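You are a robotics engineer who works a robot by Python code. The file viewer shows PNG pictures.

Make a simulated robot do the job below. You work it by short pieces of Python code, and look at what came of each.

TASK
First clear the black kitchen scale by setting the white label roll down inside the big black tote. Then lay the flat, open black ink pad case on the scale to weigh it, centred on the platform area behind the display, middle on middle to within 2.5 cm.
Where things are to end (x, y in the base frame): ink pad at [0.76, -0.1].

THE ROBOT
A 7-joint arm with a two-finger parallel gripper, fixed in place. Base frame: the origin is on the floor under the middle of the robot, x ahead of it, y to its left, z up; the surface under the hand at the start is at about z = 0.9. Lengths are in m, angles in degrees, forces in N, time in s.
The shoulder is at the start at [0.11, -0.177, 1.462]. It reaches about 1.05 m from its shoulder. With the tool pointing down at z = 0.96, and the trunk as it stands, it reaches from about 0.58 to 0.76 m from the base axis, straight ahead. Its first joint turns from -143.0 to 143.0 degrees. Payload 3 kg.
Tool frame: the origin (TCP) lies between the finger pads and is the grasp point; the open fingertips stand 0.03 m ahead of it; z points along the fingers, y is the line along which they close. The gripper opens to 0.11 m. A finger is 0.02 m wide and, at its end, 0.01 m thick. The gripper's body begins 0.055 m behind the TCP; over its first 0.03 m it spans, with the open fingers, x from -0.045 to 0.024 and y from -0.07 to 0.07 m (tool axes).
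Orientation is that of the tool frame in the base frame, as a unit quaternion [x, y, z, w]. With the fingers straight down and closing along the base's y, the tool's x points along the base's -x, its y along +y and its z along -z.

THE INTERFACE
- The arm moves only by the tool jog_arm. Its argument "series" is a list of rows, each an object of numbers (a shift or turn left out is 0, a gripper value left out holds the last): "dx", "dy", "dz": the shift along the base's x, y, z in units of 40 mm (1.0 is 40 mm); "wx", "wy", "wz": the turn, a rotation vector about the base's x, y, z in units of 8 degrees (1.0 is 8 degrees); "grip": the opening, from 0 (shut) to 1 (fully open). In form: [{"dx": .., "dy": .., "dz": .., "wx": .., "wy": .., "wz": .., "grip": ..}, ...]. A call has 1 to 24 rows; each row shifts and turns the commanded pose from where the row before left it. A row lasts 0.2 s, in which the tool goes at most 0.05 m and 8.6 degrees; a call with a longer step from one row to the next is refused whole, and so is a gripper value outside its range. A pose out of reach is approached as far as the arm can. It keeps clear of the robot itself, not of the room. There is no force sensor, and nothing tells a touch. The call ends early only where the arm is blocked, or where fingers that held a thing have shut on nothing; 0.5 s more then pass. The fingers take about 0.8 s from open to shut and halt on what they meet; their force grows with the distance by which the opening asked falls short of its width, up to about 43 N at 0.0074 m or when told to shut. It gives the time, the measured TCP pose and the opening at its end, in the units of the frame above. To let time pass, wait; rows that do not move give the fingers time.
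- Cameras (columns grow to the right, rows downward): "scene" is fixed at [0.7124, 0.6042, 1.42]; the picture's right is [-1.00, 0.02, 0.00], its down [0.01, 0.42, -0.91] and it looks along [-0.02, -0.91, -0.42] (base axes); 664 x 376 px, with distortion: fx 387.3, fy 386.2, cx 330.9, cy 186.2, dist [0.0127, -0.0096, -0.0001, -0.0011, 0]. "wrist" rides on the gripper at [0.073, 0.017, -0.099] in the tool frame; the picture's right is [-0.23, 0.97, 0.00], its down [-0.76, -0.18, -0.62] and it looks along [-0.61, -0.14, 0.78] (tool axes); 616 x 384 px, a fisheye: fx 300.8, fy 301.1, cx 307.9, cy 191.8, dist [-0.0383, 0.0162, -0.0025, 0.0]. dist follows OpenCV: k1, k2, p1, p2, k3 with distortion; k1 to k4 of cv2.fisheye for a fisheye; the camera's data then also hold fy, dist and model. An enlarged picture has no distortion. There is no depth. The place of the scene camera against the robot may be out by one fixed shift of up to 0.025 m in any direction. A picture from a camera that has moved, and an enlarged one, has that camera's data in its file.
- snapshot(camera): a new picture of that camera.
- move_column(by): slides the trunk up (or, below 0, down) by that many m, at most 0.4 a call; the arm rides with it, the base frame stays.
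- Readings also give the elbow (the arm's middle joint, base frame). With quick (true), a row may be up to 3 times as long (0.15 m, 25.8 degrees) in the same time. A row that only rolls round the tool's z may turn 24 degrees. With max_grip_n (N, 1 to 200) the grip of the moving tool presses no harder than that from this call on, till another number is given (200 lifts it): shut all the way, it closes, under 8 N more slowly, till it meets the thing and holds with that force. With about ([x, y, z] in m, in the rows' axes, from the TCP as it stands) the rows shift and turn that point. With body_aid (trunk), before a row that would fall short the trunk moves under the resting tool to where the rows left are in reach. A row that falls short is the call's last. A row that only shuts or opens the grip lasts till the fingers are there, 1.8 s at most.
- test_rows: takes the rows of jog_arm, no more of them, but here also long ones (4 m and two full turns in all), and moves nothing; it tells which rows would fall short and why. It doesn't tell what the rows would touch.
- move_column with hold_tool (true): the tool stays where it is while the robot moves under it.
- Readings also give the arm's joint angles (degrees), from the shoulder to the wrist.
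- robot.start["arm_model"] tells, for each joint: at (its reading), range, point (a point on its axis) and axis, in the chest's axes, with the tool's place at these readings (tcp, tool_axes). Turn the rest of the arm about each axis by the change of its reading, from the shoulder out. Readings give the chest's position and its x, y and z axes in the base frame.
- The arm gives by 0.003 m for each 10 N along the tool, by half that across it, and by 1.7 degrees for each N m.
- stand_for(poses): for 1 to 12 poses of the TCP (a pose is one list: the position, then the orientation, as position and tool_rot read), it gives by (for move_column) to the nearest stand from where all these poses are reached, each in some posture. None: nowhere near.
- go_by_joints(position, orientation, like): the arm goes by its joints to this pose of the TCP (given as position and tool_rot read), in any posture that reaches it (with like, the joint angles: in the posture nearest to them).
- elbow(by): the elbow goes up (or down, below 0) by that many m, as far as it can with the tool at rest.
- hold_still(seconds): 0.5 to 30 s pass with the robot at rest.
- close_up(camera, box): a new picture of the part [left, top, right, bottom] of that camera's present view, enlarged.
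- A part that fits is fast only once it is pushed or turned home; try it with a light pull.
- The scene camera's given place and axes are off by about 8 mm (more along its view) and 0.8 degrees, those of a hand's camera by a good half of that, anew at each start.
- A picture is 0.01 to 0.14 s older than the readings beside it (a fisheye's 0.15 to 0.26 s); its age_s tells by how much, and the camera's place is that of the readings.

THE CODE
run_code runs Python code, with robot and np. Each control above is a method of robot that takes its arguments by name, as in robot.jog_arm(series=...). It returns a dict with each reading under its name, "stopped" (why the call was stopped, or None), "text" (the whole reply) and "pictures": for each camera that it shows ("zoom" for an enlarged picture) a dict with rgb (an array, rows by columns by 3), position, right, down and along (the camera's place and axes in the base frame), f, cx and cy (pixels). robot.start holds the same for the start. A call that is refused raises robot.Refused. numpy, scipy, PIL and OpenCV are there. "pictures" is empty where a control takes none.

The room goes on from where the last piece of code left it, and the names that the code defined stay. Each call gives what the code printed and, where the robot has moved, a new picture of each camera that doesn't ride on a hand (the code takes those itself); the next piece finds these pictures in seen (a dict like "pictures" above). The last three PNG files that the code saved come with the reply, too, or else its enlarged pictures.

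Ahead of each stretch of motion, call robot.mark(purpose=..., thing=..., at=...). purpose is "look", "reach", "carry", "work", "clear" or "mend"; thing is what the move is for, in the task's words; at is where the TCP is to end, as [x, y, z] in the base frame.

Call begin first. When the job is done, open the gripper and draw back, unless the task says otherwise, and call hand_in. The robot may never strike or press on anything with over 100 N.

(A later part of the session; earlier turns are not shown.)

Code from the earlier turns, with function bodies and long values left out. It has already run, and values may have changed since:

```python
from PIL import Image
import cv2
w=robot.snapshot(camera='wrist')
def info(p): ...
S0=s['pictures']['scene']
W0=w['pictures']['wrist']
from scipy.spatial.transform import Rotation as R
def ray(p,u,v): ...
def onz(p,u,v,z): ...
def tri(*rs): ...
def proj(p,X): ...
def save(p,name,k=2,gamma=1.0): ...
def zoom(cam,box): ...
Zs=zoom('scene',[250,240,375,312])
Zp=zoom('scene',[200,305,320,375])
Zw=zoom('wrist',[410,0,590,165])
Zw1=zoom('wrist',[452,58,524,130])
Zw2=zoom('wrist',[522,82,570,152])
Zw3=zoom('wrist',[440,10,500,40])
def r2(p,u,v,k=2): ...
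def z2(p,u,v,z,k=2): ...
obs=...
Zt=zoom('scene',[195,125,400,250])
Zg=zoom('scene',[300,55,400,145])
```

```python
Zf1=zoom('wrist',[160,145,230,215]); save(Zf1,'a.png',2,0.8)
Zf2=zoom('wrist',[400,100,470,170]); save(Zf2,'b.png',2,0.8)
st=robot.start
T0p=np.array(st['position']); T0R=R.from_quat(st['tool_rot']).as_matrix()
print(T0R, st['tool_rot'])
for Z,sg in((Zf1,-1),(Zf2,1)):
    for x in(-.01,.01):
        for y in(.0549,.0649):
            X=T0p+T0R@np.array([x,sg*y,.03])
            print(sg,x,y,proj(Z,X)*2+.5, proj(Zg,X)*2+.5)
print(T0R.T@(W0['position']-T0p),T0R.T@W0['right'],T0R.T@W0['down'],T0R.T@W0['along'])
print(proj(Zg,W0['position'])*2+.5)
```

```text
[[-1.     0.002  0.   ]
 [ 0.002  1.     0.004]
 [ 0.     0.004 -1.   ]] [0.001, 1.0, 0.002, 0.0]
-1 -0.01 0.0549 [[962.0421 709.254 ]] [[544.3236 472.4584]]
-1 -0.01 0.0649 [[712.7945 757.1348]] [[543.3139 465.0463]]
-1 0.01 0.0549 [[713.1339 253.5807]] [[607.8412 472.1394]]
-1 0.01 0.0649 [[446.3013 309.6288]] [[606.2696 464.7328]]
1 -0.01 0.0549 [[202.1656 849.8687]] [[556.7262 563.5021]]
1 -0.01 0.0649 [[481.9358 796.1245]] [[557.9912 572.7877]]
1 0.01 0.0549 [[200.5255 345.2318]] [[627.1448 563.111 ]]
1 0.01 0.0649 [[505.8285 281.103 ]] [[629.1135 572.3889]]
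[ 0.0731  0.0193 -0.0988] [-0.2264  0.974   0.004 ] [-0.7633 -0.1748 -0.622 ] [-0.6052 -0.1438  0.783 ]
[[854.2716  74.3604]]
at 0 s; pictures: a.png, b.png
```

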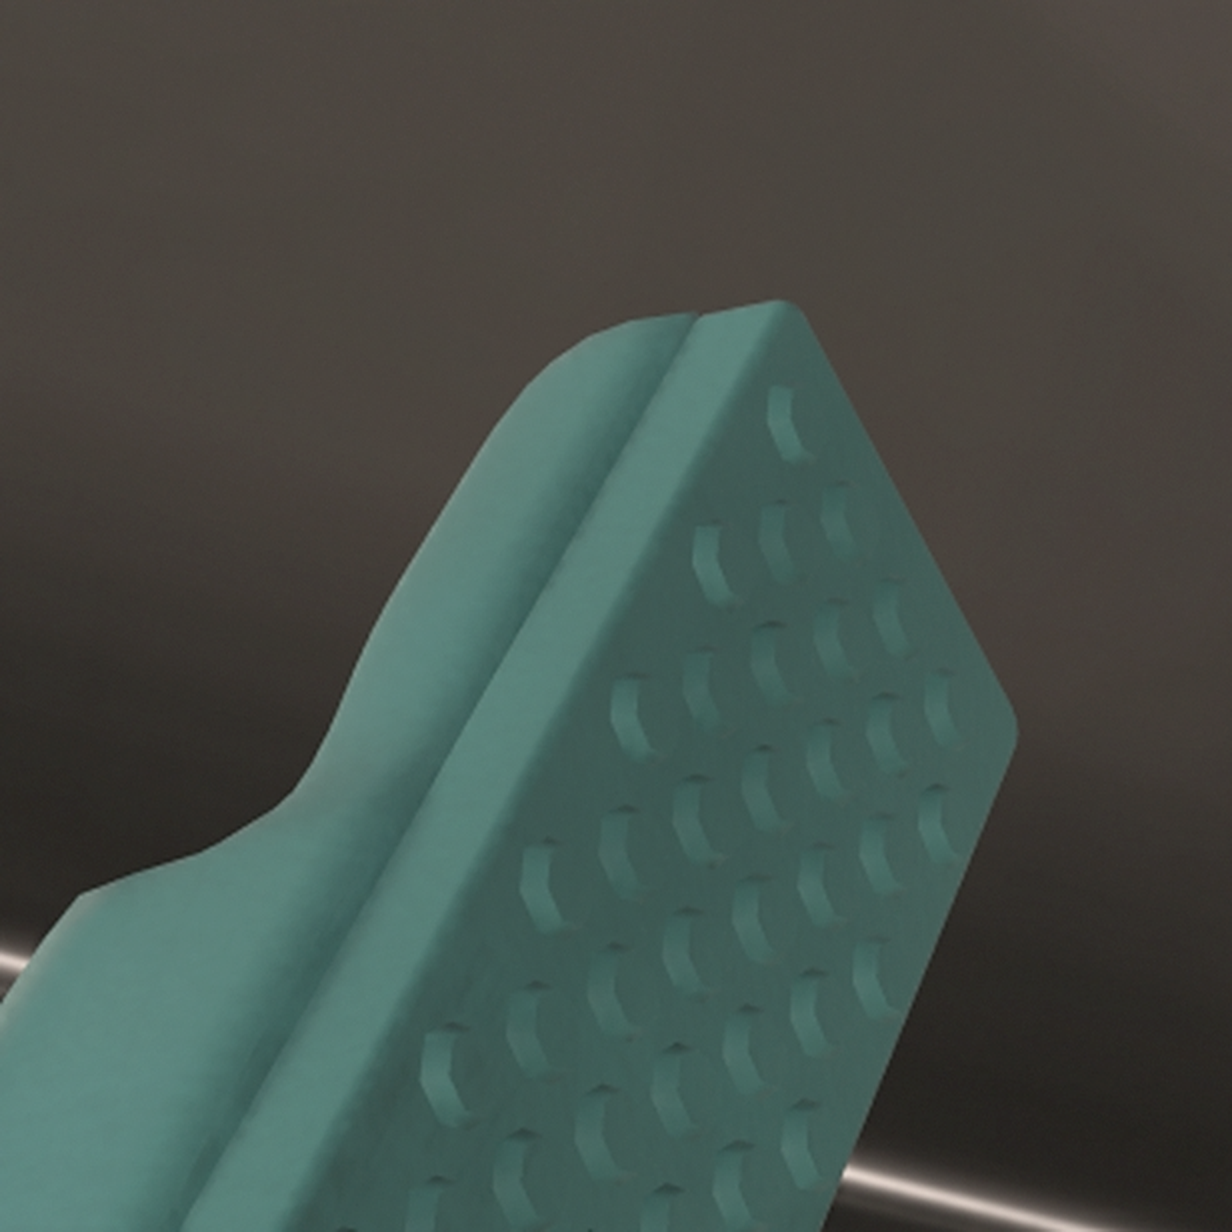

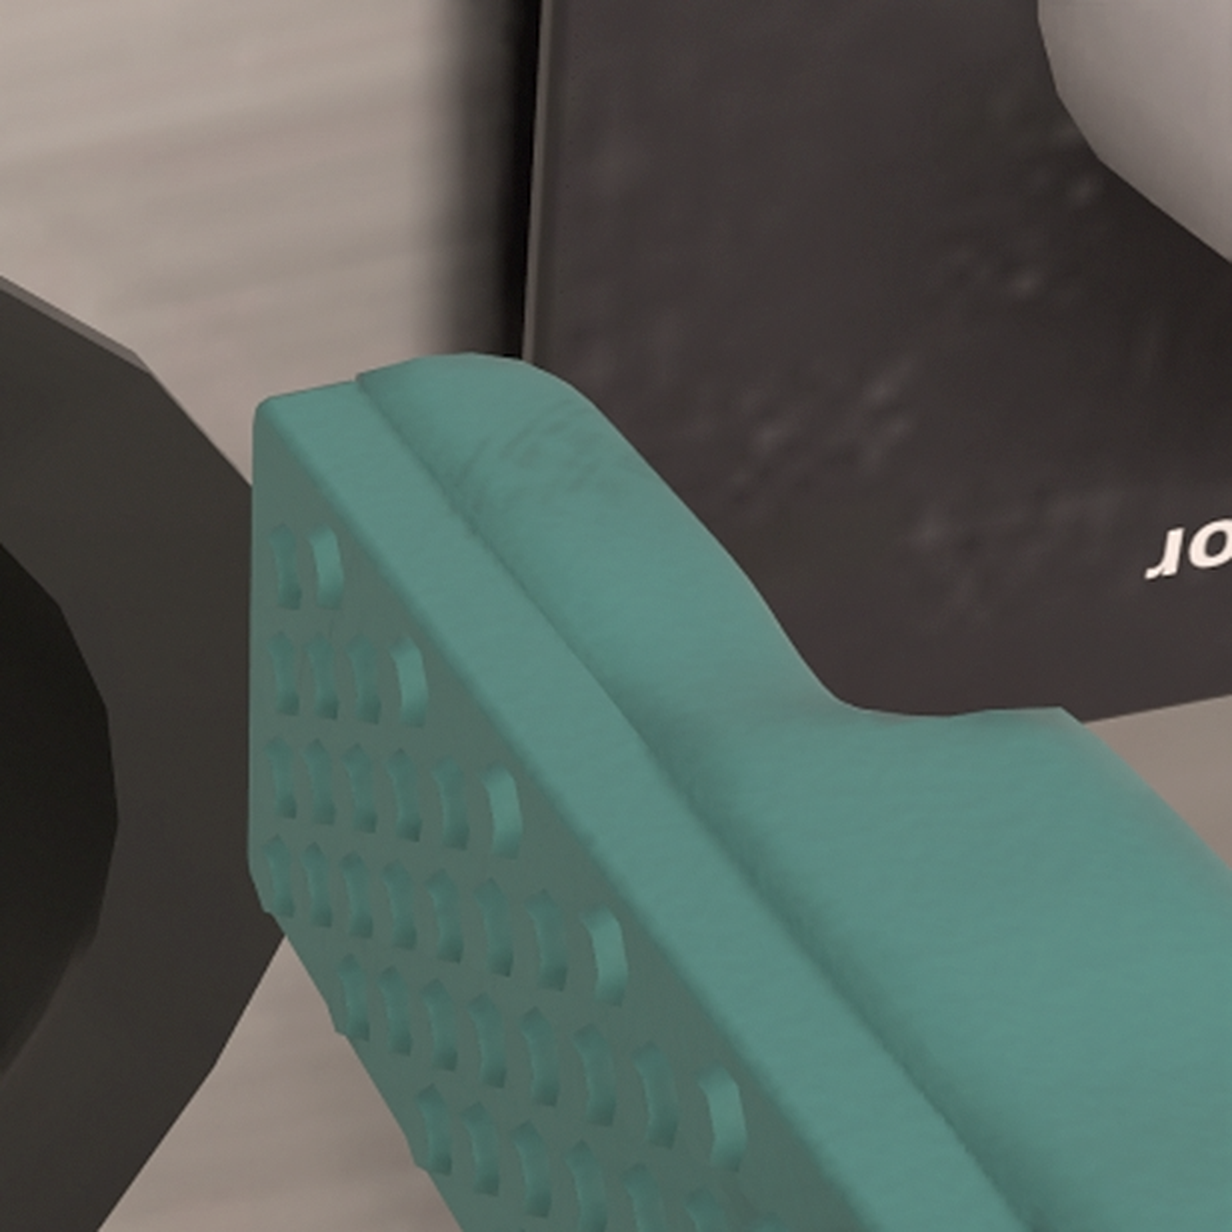

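```python
from scipy.optimize import least_squares
def is_scene(p): return np.allclose(p['position'],S0['position'])
def corr(p,c):
    q=dict(p); M=np.stack([p['right'],p['down'],p['along']],1)
    d=c[:6] if is_scene(p) else c[6:12]
    M2=M@R.from_rotvec(d[3:]).as_matrix()
    q['position']=p['position']+M@d[:3]; q['right'],q['down'],q['along']=M2.T
    return q
# nominal mount
Mw=np.stack([W0['right'],W0['down'],W0['along']],1)
known=[]  # (pic,u,v,X,sigma m)
def tipX(Tp,TR,x,y,z=.03): return Tp+TR@np.array([x,y,z])
known+=[(Zf1,793,295,tipX(T0p,T0R,.01,-.0549),.001),(Zf1,1024,728,tipX(T0p,T0R,-.01,-.0549),.001),
        (Zf2,253,400,tipX(T0p,T0R,.01,.0549),.001),(Zf2,248,885,tipX(T0p,T0R,-.01,.0549),.001),
        (Zg,609,704,tipX(T0p,T0R,0,.063),.001),(Zg,559,597,tipX(T0p,T0R,-.01,-.0549),.0015)]
def ba(obs,known,planes=[],verbose=True):
    names=list(obs)
    X0=np.array([tri(*[r2(*a) for a in obs[n]])[0] for n in names])
    def res(x):
        c=x[:12]; X=x[12:].reshape(-1,3); out=[c[:3]/.015,c[3:6]/np.radians(.7),c[6:9]/.004,c[9:12]/np.radians(.4)]
        for n,P in zip(names,X):
            for p,u,v in obs[n]:
                o,d=r2(corr(p,c),u,v); out.append(np.cross(P-o,d)/.0008)
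        for p,u,v,P,s in known:
            o,d=r2(corr(p,c),u,v); out.append(np.cross(P-o,d)/s)
        for pl in planes:
            z=np.array([X[names.index(n),2] for n in pl]); out.append((z-z.mean())/.0005)
        return np.concatenate(out)
    r=least_squares(res,np.r_[np.zeros(12),X0.ravel()])
    c=r.x[:12]; X=r.x[12:].reshape(-1,3)
    cov=np.linalg.inv(r.jac.T@r.jac); sd=np.sqrt(np.diag(cov))
    if verbose:
        print('cost',r.cost,'scene',c[:3],np.degrees(c[3:6]),'wrist',c[6:9],np.degrees(c[9:]))
        for i,n in enumerate(names): print(n,X[i],sd[12+3*i:15+3*i],np.array(tri(*[r2(corr(p,c),u,v) for p,u,v in obs[n]])[1]))
    return c,dict(zip(names,X))
planes=[['d1','d2','d3','d4','H'],['rim1','rim2','rim3','rim4'],['i1','i2']]
C,P=ba(obs,known,planes)
print(w['text'])
```

```text
cost 4.813223121527012 scene [-0.0053 -0.0212  0.0077] [ 1.0476  0.0838 -0.2023] wrist [-0.0027 -0.0007 -0.0016] [ 0.1444  0.1803 -0.0434]
d1 [ 0.6652 -0.1353  0.9198] [0.0017 0.0028 0.0034] [0. 0.]
d2 [ 0.6413 -0.1352  0.9197] [0.0017 0.0028 0.0034] [0. 0.]
d3 [ 0.6416 -0.0757  0.9197] [0.0018 0.0035 0.0035] [0.0001 0.0001]
d4 [ 0.6655 -0.0757  0.9198] [0.0019 0.0035 0.0035] [0.0001 0.0001]
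roll [ 0.7562 -0.106   0.9638] [0.0021 0.0031 0.0031] [0.0003 0.0003]
i1 [0.893  0.1098 0.9154] [0.0039 0.0058 0.004 ] [0.0004 0.0004]
i2 [0.8327 0.1097 0.9153] [0.0034 0.0057 0.004 ] [0.0004 0.0004]
spot [0.796  0.0804 0.9042] [0.003  0.0054 0.004 ] [0.0002 0.0002]
rim1 [0.8974 0.1147 0.917 ] [0.0039 0.0058 0.0039] [0.0001 0.0001]
rim2 [0.8285 0.1146 0.9169] [0.0033 0.0058 0.0039] [0.0002 0.0002]
rim3 [0.8286 0.0088 0.9169] [0.003  0.0045 0.0038] [0.0003 0.0003]
rim4 [0.8971 0.0093 0.9171] [0.0036 0.0046 0.0038] [0.0005 0.0005]
lid [0.7572 0.0094 0.9093] [0.0025 0.0045 0.0038] [0.0002 0.0002]
H [ 0.8245 -0.0863  0.9198] [0.0028 0.0035 0.0035] [0.0002 0.0002]
taken
at 0 s; pictures: none, as the robot has not moved
```

```python
def cz(p,u,v,z,k=2): return z2(corr(p,C),u,v,z,k)
def ct(*a): return tri(*[r2(corr(p,C),u,v) for p,u,v in a])
print('near',ct((Zt,715,452),(W0,808,270)))
print('right',ct((Zt,1172,175),(W0,105,78)))
print('far',ct((Zt,690,78),(W0,145,455)))
print('floor far',ct((Zt,690,273),(W0,228,372)))
for uv in [(240,540),(705,690),(1122,395)]: print('base',cz(Zt,*uv,.903))
for uv in [(152,292),(715,452),(1172,175),(690,78)]: print('rim',cz(Zt,*uv,1.04))
print('roll', cz(Zs,384,210,.9638),cz(Zs,774,208,.9638),cz(Zs,578,98,.9638),cz(Zs,578,323,.9638),cz(Zs,578,508,.9198))
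print('scale',[cz(Zs,*uv,.9198) for uv in [(145,400),(1188,400),(300,162),(1000,161),(300,660),(1000,655)]])
print('cup',cz(S0,390,578,.902),cz(S0,382,478,1.0))
print('wall/table',cz(S0,140,740,.902),cz(S0,400,375,.902),'front',cz(S0,860,745,.902),cz(S0,755,400,.902))
Sc=corr(S0,C)
for uv in [(145,245),(105,75),(330,165),(315,60)]:
    o,d=r2(Sc,*uv); print('bracket',o+d*(1.15-o[0])/d[0])
for uv in [(0,82),(528,43),(285,63),(420,52)]:
    o,d=r2(Sc,*uv); print('shelf',[o+d*(x-o[0])/d[0] for x in(.85,.9,.95)])
def quat(yaw): return (R.from_euler('z',yaw,degrees=True)*R.from_quat([0,1,0,0])).as_quat().tolist()
for yaw in (0,90,-90):
    poses=[[.756,-.106,.96]+quat(yaw),[.756,-.106,1.13]+quat(yaw),[.76,-.48,1.13]+quat(yaw),[.76,-.48,.945]+quat(yaw),[.863,.062,.935]+quat(yaw),[.863,.062,1.02]+quat(yaw),[.795,-.104,.955]+quat(yaw)]
    r=robot.stand_for(poses=poses); print(yaw,r['text'])
```

```text
near (array([ 0.7551, -0.2646,  1.028 ]), [0.0019489281186954894, 0.0019489281186951559])
right (array([ 0.5185, -0.6226,  1.0249]), [0.0006920820921294966, 0.0006920820921297581])
far (array([ 0.7916, -0.8118,  1.0245]), [0.0006434640649569574, 0.0006434640649569896])
floor far (array([ 0.7929, -0.764 ,  0.9141]), [0.00027535603584507104, 0.00027535603584486916])
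base [ 0.998  -0.4322  0.903 ]
base [ 0.7647 -0.2883  0.903 ]
base [ 0.5438 -0.5996  0.903 ]
rim [ 1.0208 -0.4164  1.04  ]
rim [ 0.7557 -0.2418  1.04  ]
rim [ 0.5265 -0.5779  1.04  ]
rim [ 0.7893 -0.761   1.04  ]
roll [ 0.7959 -0.1055  0.9638] [ 0.7166 -0.1048  0.9638] [ 0.7581 -0.1464  0.9638] [ 0.7549 -0.0664  0.9638] [ 0.7559 -0.0659  0.9198]
scale [array([ 0.8468, -0.1023,  0.9198]), array([ 0.631 , -0.0985,  0.9198]), array([ 0.8238, -0.1894,  0.9198]), array([ 0.6651, -0.1871,  0.9198]), array([ 0.8065, -0.0221,  0.9198]), array([ 0.6743, -0.021 ,  0.9198])]
cup [ 0.9911 -0.0925  0.902 ] [ 0.9994 -0.1359  1.    ]
wall/table [1.1333 0.1124 0.902 ] [ 1.136  -0.6375  0.902 ] front [0.5425 0.1299 0.902 ] [ 0.5414 -0.529   0.902 ]
bracket [ 1.15   -0.0857  1.2671]
bracket [ 1.15   -0.0927  1.4049]
bracket [ 1.15   -0.5205  1.2706]
bracket [ 1.15   -0.5287  1.4049]
shelf [array([0.85  , 0.4136, 1.4267]), array([0.9   , 0.3478, 1.4232]), array([0.95  , 0.282 , 1.4196])]
shelf [array([ 0.85  , -0.3894,  1.4284]), array([ 0.9   , -0.7579,  1.4255]), array([ 0.95  , -1.1265,  1.4226])]
shelf [array([0.85  , 0.2746, 1.4262]), array([0.9   , 0.1564, 1.4225]), array([0.95  , 0.0382, 1.4188])]
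shelf [array([0.85  , 0.0845, 1.4268]), array([ 0.9   , -0.1054,  1.4233]), array([ 0.95  , -0.2953,  1.4198])]
0 by: None
90 by: None
-90 by: None
at 0 s; pictures: scene
```

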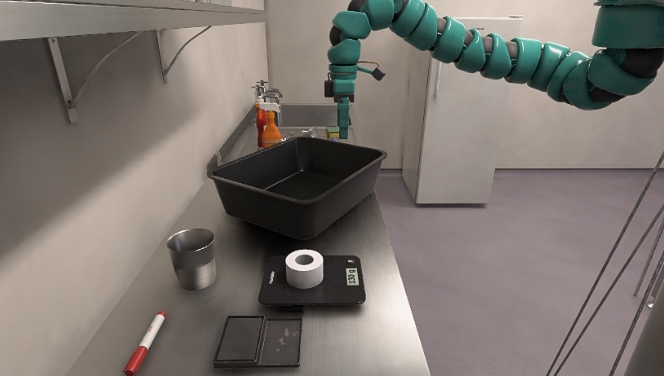

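```python
pts={'roll':[.756,-.106,.96],'rollup':[.756,-.106,1.10],'toteup':[.76,-.46,1.10],'tote':[.76,-.46,.945],'pad':[.863,.062,.935],'padup':[.863,.062,1.0],'place':[.795,-.104,.955]}
for n,p in pts.items(): print(n,[robot.stand_for(poses=[p+quat(y)])['text'] for y in (0,90,-90)])
AM=st['arm_model']; q0=np.array(AM['at']); rng=np.array(AM['range'])
PT=np.array(AM['point']); AX=np.array(AM['axis']); CP=np.array(st['chest position']); CA=np.array(st['chest axes']).T
def fk(q,dz=0,allp=False):
    Rm=np.eye(3); t=np.zeros(3); ps=[]
    for i in range(7):
        ps.append(CP+[0,0,dz]+CA@(Rm@PT[i]+t))
        Ri=R.from_rotvec(AX[i]*np.radians(q[i]-q0[i])).as_matrix()
        t=t+Rm@(PT[i]-Ri@PT[i]); Rm=Rm@Ri
    p=CP+[0,0,dz]+CA@(Rm@np.array(AM['tcp'])+t); Ro=CA@Rm@np.array(AM['tool_axes']).T
    return (p,Ro,np.array(ps)) if allp else (p,Ro)
print(fk(q0,0,True))
def ik(p,Rq,dz,qi=None):
    Rt=R.from_quat(Rq).as_matrix()
    qi=np.clip(q0 if qi is None else qi,rng[:,0]+.01,rng[:,1]-.01)
    def f(q):
        a,b=fk(q,dz); return np.r_[a-p,.2*R.from_matrix(b@Rt.T).as_rotvec(),1e-6*(q-qi)]
    r=least_squares(f,qi,bounds=(rng[:,0],rng[:,1]),max_nfev=60)
    return r.x,np.linalg.norm(r.fun[:6])
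for n,p in pts.items():
    print(n,[(round(dz,2),round(ik(np.array(p),quat(0),dz)[1],3)) for dz in np.arange(.1,-.55,-.05).tolist()].__repr__().replace('np.float64',''))
```

```text
roll ['by: -0.1', 'by: -0.1', 'by: -0.1']
rollup ['by: 0.0', 'by: 0.0', 'by: 0.0']
toteup ['by: None', 'by: None', 'by: None']
tote ['by: None', 'by: None', 'by: None']
pad ['by: None', 'by: None', 'by: None']
padup ['by: None', 'by: None', 'by: None']
place ['by: -0.2', 'by: -0.2', 'by: -0.2']
(array([ 0.6647, -0.3456,  1.2089]), array([[-1.    ,  0.0001,  0.0007],
       [ 0.0001,  1.    , -0.0012],
       [-0.0007, -0.0012, -1.    ]]), array([[ 0.1101, -0.1776,  1.462 ],
       [ 0.1353, -0.2753,  1.3053],
       [ 0.2003, -0.3732,  1.3442],
       [ 0.4513, -0.3692,  1.4076],
       [ 0.5082, -0.3629,  1.4386],
       [ 0.6646, -0.3454,  1.4039],
       [ 0.6646, -0.3454,  1.3439]]))
roll [(0.1, (0.008)), (0.05, (0.0)), (0.0, (0.0)), (-0.05, (0.0)), (-0.1, (0.0)), (-0.15, (0.0)), (-0.2, (0.0)), (-0.25, (0.0)), (-0.3, (0.0)), (-0.35, (0.027)), (-0.4, (0.063)), (-0.45, (0.104)), (-0.5, (0.131))]
rollup [(0.1, (0.0)), (0.05, (0.0)), (0.0, (0.0)), (-0.05, (0.0)), (-0.1, (0.0)), (-0.15, (0.0)), (-0.2, (0.02)), (-0.25, (0.056)), (-0.3, (0.098)), (-0.35, (0.126)), (-0.4, (0.151)), (-0.45, (0.175)), (-0.5, (0.2))]
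toteup [(0.1, (0.017)), (0.05, (0.012)), (0.0, (0.01)), (-0.05, (0.012)), (-0.1, (0.017)), (-0.15, (0.026)), (-0.2, (0.037)), (-0.25, (0.054)), (-0.3, (0.081)), (-0.35, (0.11)), (-0.4, (0.139)), (-0.45, (0.168)), (-0.5, (0.196))]
tote [(0.1, (0.053)), (0.05, (0.038)), (0.0, (0.027)), (-0.05, (0.018)), (-0.1, (0.013)), (-0.15, (0.01)), (-0.2, (0.011)), (-0.25, (0.016)), (-0.3, (0.025)), (-0.35, (0.036)), (-0.4, (0.051)), (-0.45, (0.078)), (-0.5, (0.107))]
pad [(0.1, (0.116)), (0.05, (0.1)), (0.0, (0.088)), (-0.05, (0.079)), (-0.1, (0.073)), (-0.15, (0.069)), (-0.2, (0.069)), (-0.25, (0.071)), (-0.3, (0.077)), (-0.35, (0.085)), (-0.4, (0.095)), (-0.45, (0.108)), (-0.5, (0.124))]
padup [(0.1, (0.096)), (0.05, (0.085)), (0.0, (0.077)), (-0.05, (0.071)), (-0.1, (0.069)), (-0.15, (0.069)), (-0.2, (0.073)), (-0.25, (0.079)), (-0.3, (0.087)), (-0.35, (0.099)), (-0.4, (0.112)), (-0.45, (0.129)), (-0.5, (0.151))]
place [(0.1, (0.036)), (0.05, (0.022)), (0.0, (0.011)), (-0.05, (0.003)), (-0.1, (0.0)), (-0.15, (0.0)), (-0.2, (0.0)), (-0.25, (0.005)), (-0.3, (0.015)), (-0.35, (0.027)), (-0.4, (0.053)), (-0.45, (0.085)), (-0.5, (0.115))]
at 0 s; pictures: scene
```

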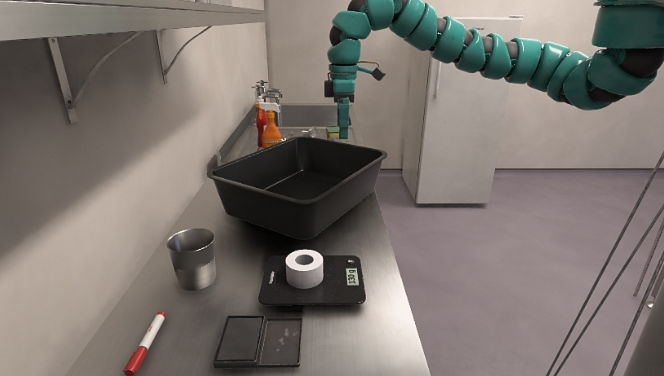

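```python
print(cz(Zp,520,111,.917),cz(Zp,400,611,.917),cz(Zp,400,683,.902),cz(Zp,920,141,.9093),cz(Zp,860,640,.9093),cz(Zp,860,677,.902))
def qt(yaw,tilt,az=0):
    ax=np.array([np.sin(np.radians(az)),-np.cos(np.radians(az)),0])
    return (R.from_rotvec(ax*np.radians(tilt))*R.from_quat(quat(yaw))).as_quat().tolist()
print(R.from_quat(qt(0,20)).as_matrix())
for tipx in (.77,.80,.84,.86):
  for tilt in (0,10,15,20,25,30):
    Q=qt(0,tilt); p=np.array([tipx,.062,.907])-.03*R.from_quat(Q).as_matrix()[:,2]
    print(tipx,tilt,[float(round(ik(p,Q,dz)[1],3)) for dz in (-.1,-.13,-.16,-.2)])
for p in ([.71,-.5,.945],[.71,-.5,1.05],[.72,-.4,1.10],[.735,-.28,1.11],[.75,.062,.935],[.75,.062,.99],[.795,-.104,.955],[.795,-.104,.99]):
    print(p,[float(round(ik(np.array(p),quat(0),dz)[1],3)) for dz in (-.1,-.13,-.16,-.2)])
```

```text
[0.862  0.0075 0.917 ] [0.8612 0.1161 0.917 ] [0.8626 0.1162 0.902 ] [0.7917 0.0078 0.9093] [0.7914 0.116  0.9093] [0.7918 0.1164 0.902 ]
[[-0.9397  0.      0.342 ]
 [ 0.      1.      0.    ]
 [-0.342   0.     -0.9397]]
0.77 0 [0.009, 0.007, 0.006, 0.006]
0.77 10 [0.0, 0.0, 0.0, 0.0]
0.77 15 [0.0, 0.0, 0.0, 0.0]
0.77 20 [0.0, 0.0, 0.0, 0.0]
0.77 25 [0.0, 0.0, 0.0, 0.0]
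0.77 30 [0.0, 0.0, 0.0, 0.0]
0.8 0 [0.029, 0.027, 0.026, 0.026]
0.8 10 [0.003, 0.001, 0.0, 0.0]
0.8 15 [0.0, 0.0, 0.0, 0.0]
0.8 20 [0.0, 0.0, 0.0, 0.0]
0.8 25 [0.0, 0.0, 0.0, 0.0]
0.8 30 [0.0, 0.0, 0.0, 0.0]
0.84 0 [0.056, 0.054, 0.053, 0.053]
0.84 10 [0.031, 0.028, 0.027, 0.027]
0.84 15 [0.018, 0.016, 0.014, 0.014]
0.84 20 [0.006, 0.003, 0.002, 0.001]
0.84 25 [0.0, 0.0, 0.0, 0.0]
0.84 30 [0.0, 0.0, 0.0, 0.0]
0.86 0 [0.07, 0.068, 0.067, 0.067]
0.86 10 [0.045, 0.042, 0.041, 0.041]
0.86 15 [0.032, 0.03, 0.028, 0.028]
0.86 20 [0.02, 0.017, 0.015, 0.015]
0.86 25 [0.008, 0.005, 0.003, 0.002]
0.86 30 [0.0, 0.0, 0.0, 0.0]
[0.71, -0.5, 0.945] [0.0, 0.0, 0.0, 0.0]
[0.71, -0.5, 1.05] [0.0, 0.0, 0.002, 0.01]
[0.72, -0.4, 1.1] [0.0, 0.0, 0.0, 0.02]
[0.735, -0.28, 1.11] [0.0, 0.0, 0.016, 0.032]
[0.75, 0.062, 0.935] [0.0, 0.0, 0.0, 0.0]
[0.75, 0.062, 0.99] [0.0, 0.0, 0.0, 0.0]
[0.795, -0.104, 0.955] [0.0, 0.0, 0.0, 0.0]
[0.795, -0.104, 0.99] [0.0, 0.0, 0.0, 0.003]
at 0 s; pictures: none, as the robot has not moved
```

```python
from scipy.interpolate import CubicSpline, PchipInterpolator
cur=robot.start
def pose(r=None):
    r=r or cur; return np.array(r['position']),R.from_quat(r['tool_rot'])
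def rows_path(way,Q=None,grip=None,vmax=.04,wmax=7,n=None,p0=None,R0=None,ease=True):
    pp,RR=pose(); p0=pp if p0 is None else np.array(p0); R0=RR if R0 is None else R0
    W=np.vstack([p0]+[np.array(x,float) for x in way])
    s=np.r_[0,np.cumsum(np.linalg.norm(np.diff(W,axis=0),axis=1)+1e-9)]
    f=PchipInterpolator(s,W) if len(W)>2 else (lambda t: W[0]+np.outer(t/s[-1],W[1]-W[0]))
    D=f(np.linspace(0,s[-1],400)); a=np.r_[0,np.cumsum(np.linalg.norm(np.diff(D,axis=0),axis=1)+1e-12)]
    rv=np.zeros(3) if Q is None else np.degrees((R.from_quat(Q)*R0.inv()).as_rotvec())
    def prof(n):
        v=np.ones(n)
        if ease and n>=3:
            v[0]=.5; v[-1]=.35
            if n>=5: v[-2]=.7
        return v/v.sum()
    if n is None:
        n=1
        while prof(n).max()*a[-1]>vmax or prof(n).max()*np.linalg.norm(rv)>wmax: n+=1
    v=prof(n); u=np.r_[0,np.cumsum(v)]
    Pn=np.stack([np.interp(u*a[-1],a,D[:,k]) for k in range(3)],1)
    rows=[]
    for i in range(n):
        d=(Pn[i+1]-Pn[i])/.04; ww=rv*v[i]/8
        r=dict(dx=float(d[0]),dy=float(d[1]),dz=float(d[2]),wx=float(ww[0]),wy=float(ww[1]),wz=float(ww[2]))
        if grip is not None: r['grip']=float(grip)
        rows.append(r)
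    return rows
def jog(rows,**k):
    global cur
    cur=robot.jog_arm(series=rows,**k); print(cur['text']); return cur
def snap(c): return robot.snapshot(camera=c)['pictures'][c]
def zoomat(cam,X,half,base=None):
    b=base or snap(cam); u,v=proj(corr(b,C),np.array(X))[0]
    H,Wd=b['rgb'].shape[:2]; hx=half*(Wd/H if cam=='scene' else 1)
    return zoom(cam,[int(max(0,u-hx)),int(max(0,v-half)),int(min(Wd,u+hx)),int(min(H,v+half))])
rows=rows_path([[.756,-.106,1.165]],quat(0))
t=robot.test_rows(series=rows); print(t['text'])
robot.mark(purpose='reach',thing='white label roll',at=[.756,-.106,.961])
jog(rows)
r1=cur; W1=snap('wrist'); save(W1,'a.png',2,.8)
print(info(W1))
```

```text
every row is in reach
clock: 3.1
position: [0.7536, -0.1048, 1.1679]
tool_rot: [0.001, 1.0, 0.002, -0.001]
finger_gap: 0.1098
joint angles: [32.2, 35.5, -25.2, 2.1, 13.3, -36.2, 21.5]
elbow: [0.5464, -0.1845, 1.3955]
joints allow a turn about the tool's z of: [150.0, -190.0]
trunk travel left (down, up): [-0.769, 0.121]
chest position: [0.004, -0.0022, 1.376]
chest axes: [[1.0, 0.0001, -0.0025], [-0.0001, 1.0, 0.0016], [0.0025, -0.0016, 1.0]]
{'position': array([ 0.6809, -0.0875,  1.2658]), 'right': array([0.2283, 0.9736, 0.0016]), 'down': array([ 0.762 , -0.1796,  0.6221]), 'along': array([ 0.606 , -0.1408, -0.7829]), 'f': 300.8, 'cx': 307.9, 'cy': 191.8, 'fy': 301.1, 'dist': array([-0.0383,  0.0162, -0.0025,  0.    ]), 'model': 'fisheye', 'age_s': 0.174}
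at 3 s; pictures: scene, a.png
```

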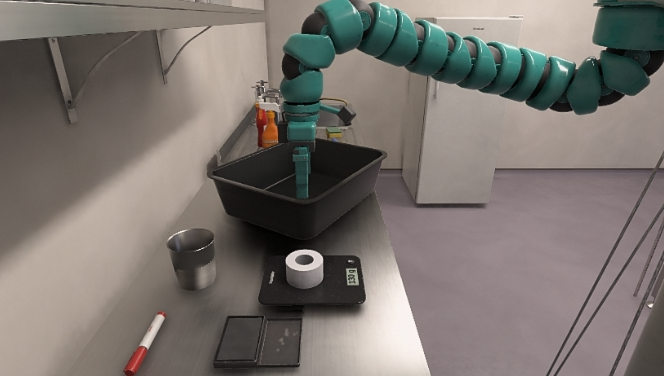

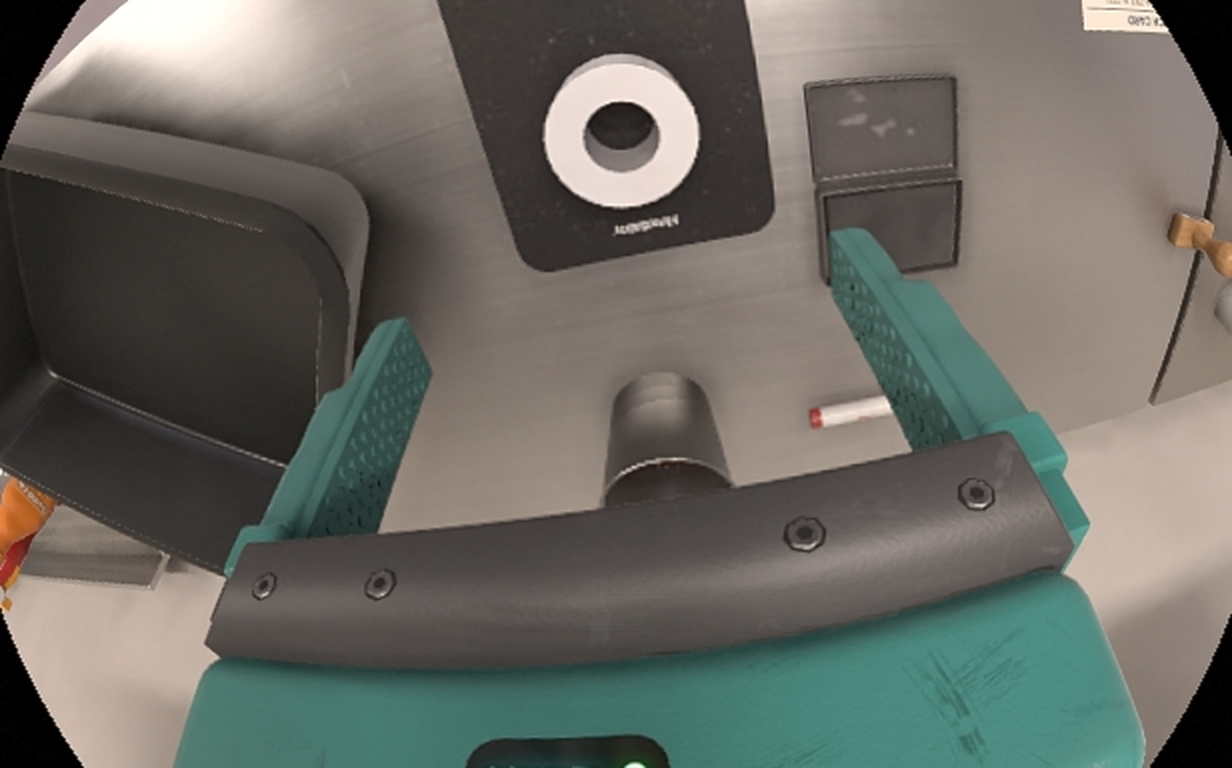

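```python
A1=zoom('wrist',[262,22,362,122]); save(A1,'a.png',2,.8)
A2=zoom('wrist',[400,45,490,140]); save(A2,'b.png',2,.7)
A3=zoom('scene',[255,140,355,205]); save(A3,'c.png',2,.7)
```

```text
at 3 s; pictures: a.png, b.png, c.png
```

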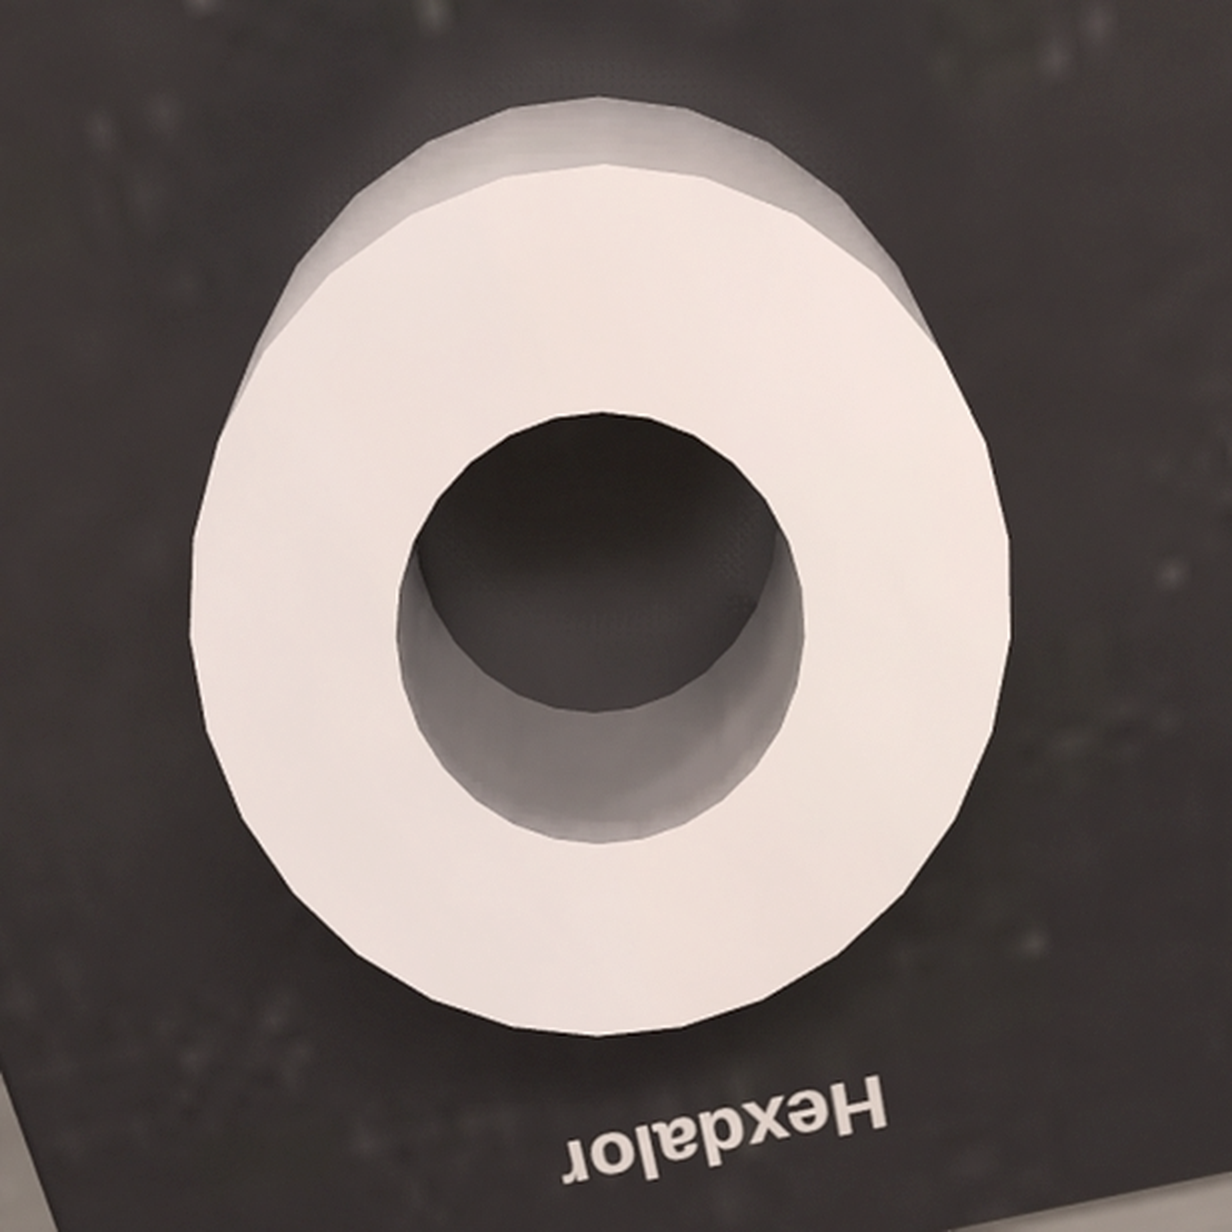

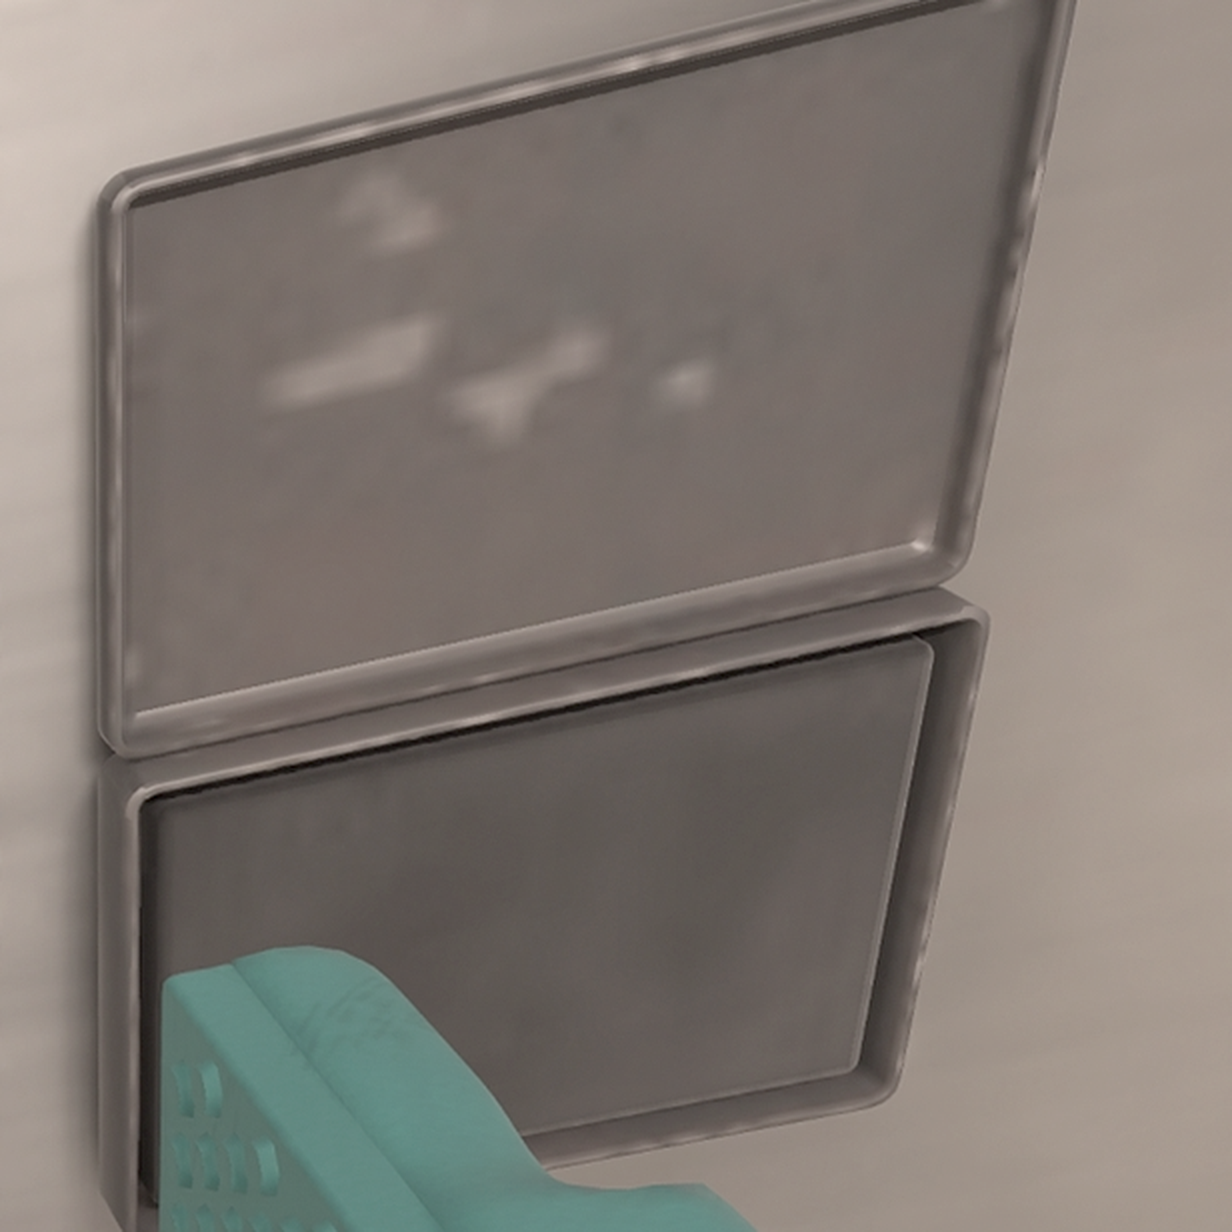

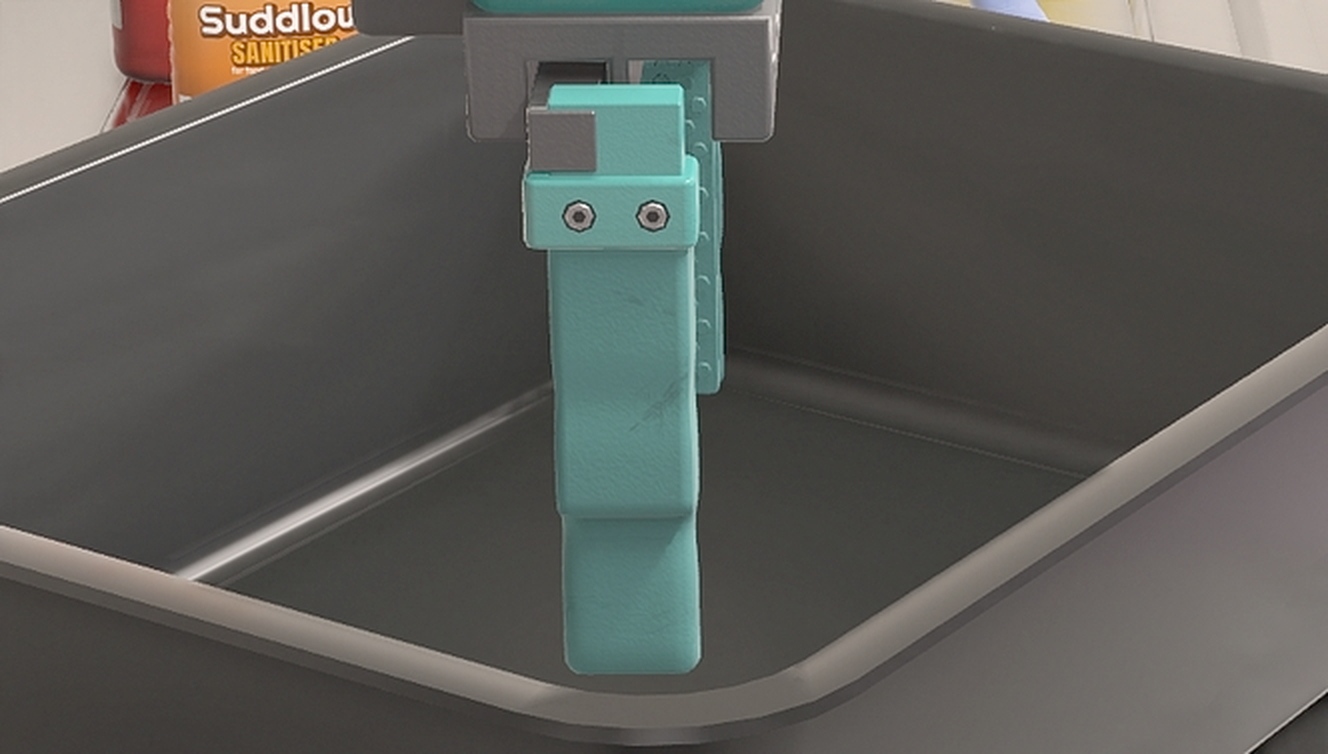

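```python
T1p,T1R=pose(r1); T1R=T1R.as_matrix()
obs['roll'].append((A1,601,637)); obs['H'].append((A1,881,1076))
obs['i1'].append((A2,856,1066)); obs['i2'].append((A2,931,650)); obs['spot'].append((A2,684,381))
obs['rim1'].append((A2,891,1097)); obs['rim2'].append((A2,984,614)); obs['rim3'].append((A2,137,795)); obs['lid'].append((A2,121,192))
known+=[(A3,632,674,tipX(T1p,T1R,0,.063),.001),(A3,722,394,tipX(T1p,T1R,.01,-.0549),.0015)]
C,P=ba(obs,known,planes)
cur=robot.move_column(by=-.13); print(cur['text']); r2_=cur
W2=snap('wrist'); save(W2,'a.png',2,.8); print(info(W2))
B1=zoomat('wrist',P['roll'],75,W2); save(B1,'b.png',2,.8)
B3=zoom('scene',[255,190,355,255]); save(B3,'c.png',2,.7)
```

```text
cost 6.785068212577932 scene [-0.0049 -0.0214 -0.002 ] [ 0.9419  0.0264 -0.0348] wrist [-0.0029 -0.0006 -0.0023] [0.1856 0.2325 0.118 ]
d1 [ 0.6658 -0.1328  0.9174] [0.0012 0.0011 0.0015] [0. 0.]
d2 [ 0.6417 -0.1326  0.9174] [0.0012 0.0011 0.0015] [0. 0.]
d3 [ 0.6421 -0.0726  0.9174] [0.0012 0.0012 0.0015] [0.0001 0.0001]
d4 [ 0.6662 -0.0726  0.9174] [0.0011 0.0012 0.0015] [0.0001 0.0001]
roll [ 0.7576 -0.1035  0.962 ] [0.001  0.0009 0.0014] [0.0003 0.0003 0.0002]
i1 [0.8961 0.1143 0.9135] [0.0014 0.0011 0.0021] [0.0006 0.0004 0.0002]
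i2 [0.8354 0.1142 0.9134] [0.0012 0.0011 0.0021] [0.0006 0.0003 0.0004]
spot [0.7981 0.0845 0.902 ] [0.0012 0.001  0.002 ] [0.0001 0.0003 0.0002]
rim1 [0.9008 0.1191 0.9151] [0.0014 0.0011 0.002 ] [0.0002 0.0001 0.0003]
rim2 [0.8313 0.1192 0.915 ] [0.0012 0.0011 0.002 ] [0.0005 0.0001 0.0006]
rim3 [0.8309 0.0124 0.915 ] [0.0012 0.001  0.0019] [0.0002 0.0003 0.0001]
rim4 [0.9001 0.0127 0.9151] [0.0015 0.0012 0.0019] [0.0007 0.0007]
lid [0.7588 0.013  0.9071] [0.0011 0.001  0.0019] [0.0002 0.0002 0.0001]
H [ 0.8267 -0.0835  0.9175] [0.0013 0.001  0.0015] [0.0001 0.0003 0.0003]
clock: 5.2
position: [0.7538, -0.1038, 1.0376]
tool_rot: [0.0, 1.0, -0.002, -0.001]
finger_gap: 0.1098
joint angles: [31.9, 35.3, -25.2, 2.2, 12.7, -36.3, 21.5]
elbow: [0.5481, -0.1826, 1.2683]
trunk travel left (down, up): [-0.639, 0.251]
chest position: [0.0027, -0.0028, 1.2451]
chest axes: [[1.0, 0.0, -0.0024], [0.0, 1.0, 0.0015], [0.0024, -0.0015, 1.0]]
{'position': array([ 0.6807, -0.0854,  1.1368]), 'right': array([ 0.228 ,  0.9736, -0.0043]), 'down': array([ 0.761 , -0.1754,  0.6246]), 'along': array([ 0.6074, -0.1457, -0.7808]), 'f': 300.8, 'cx': 307.9, 'cy': 191.8, 'fy': 301.1, 'dist': array([-0.0383,  0.0162, -0.0025,  0.    ]), 'model': 'fisheye', 'age_s': 0.173}
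at 5 s; pictures: scene, a.png, b.png, c.png
```

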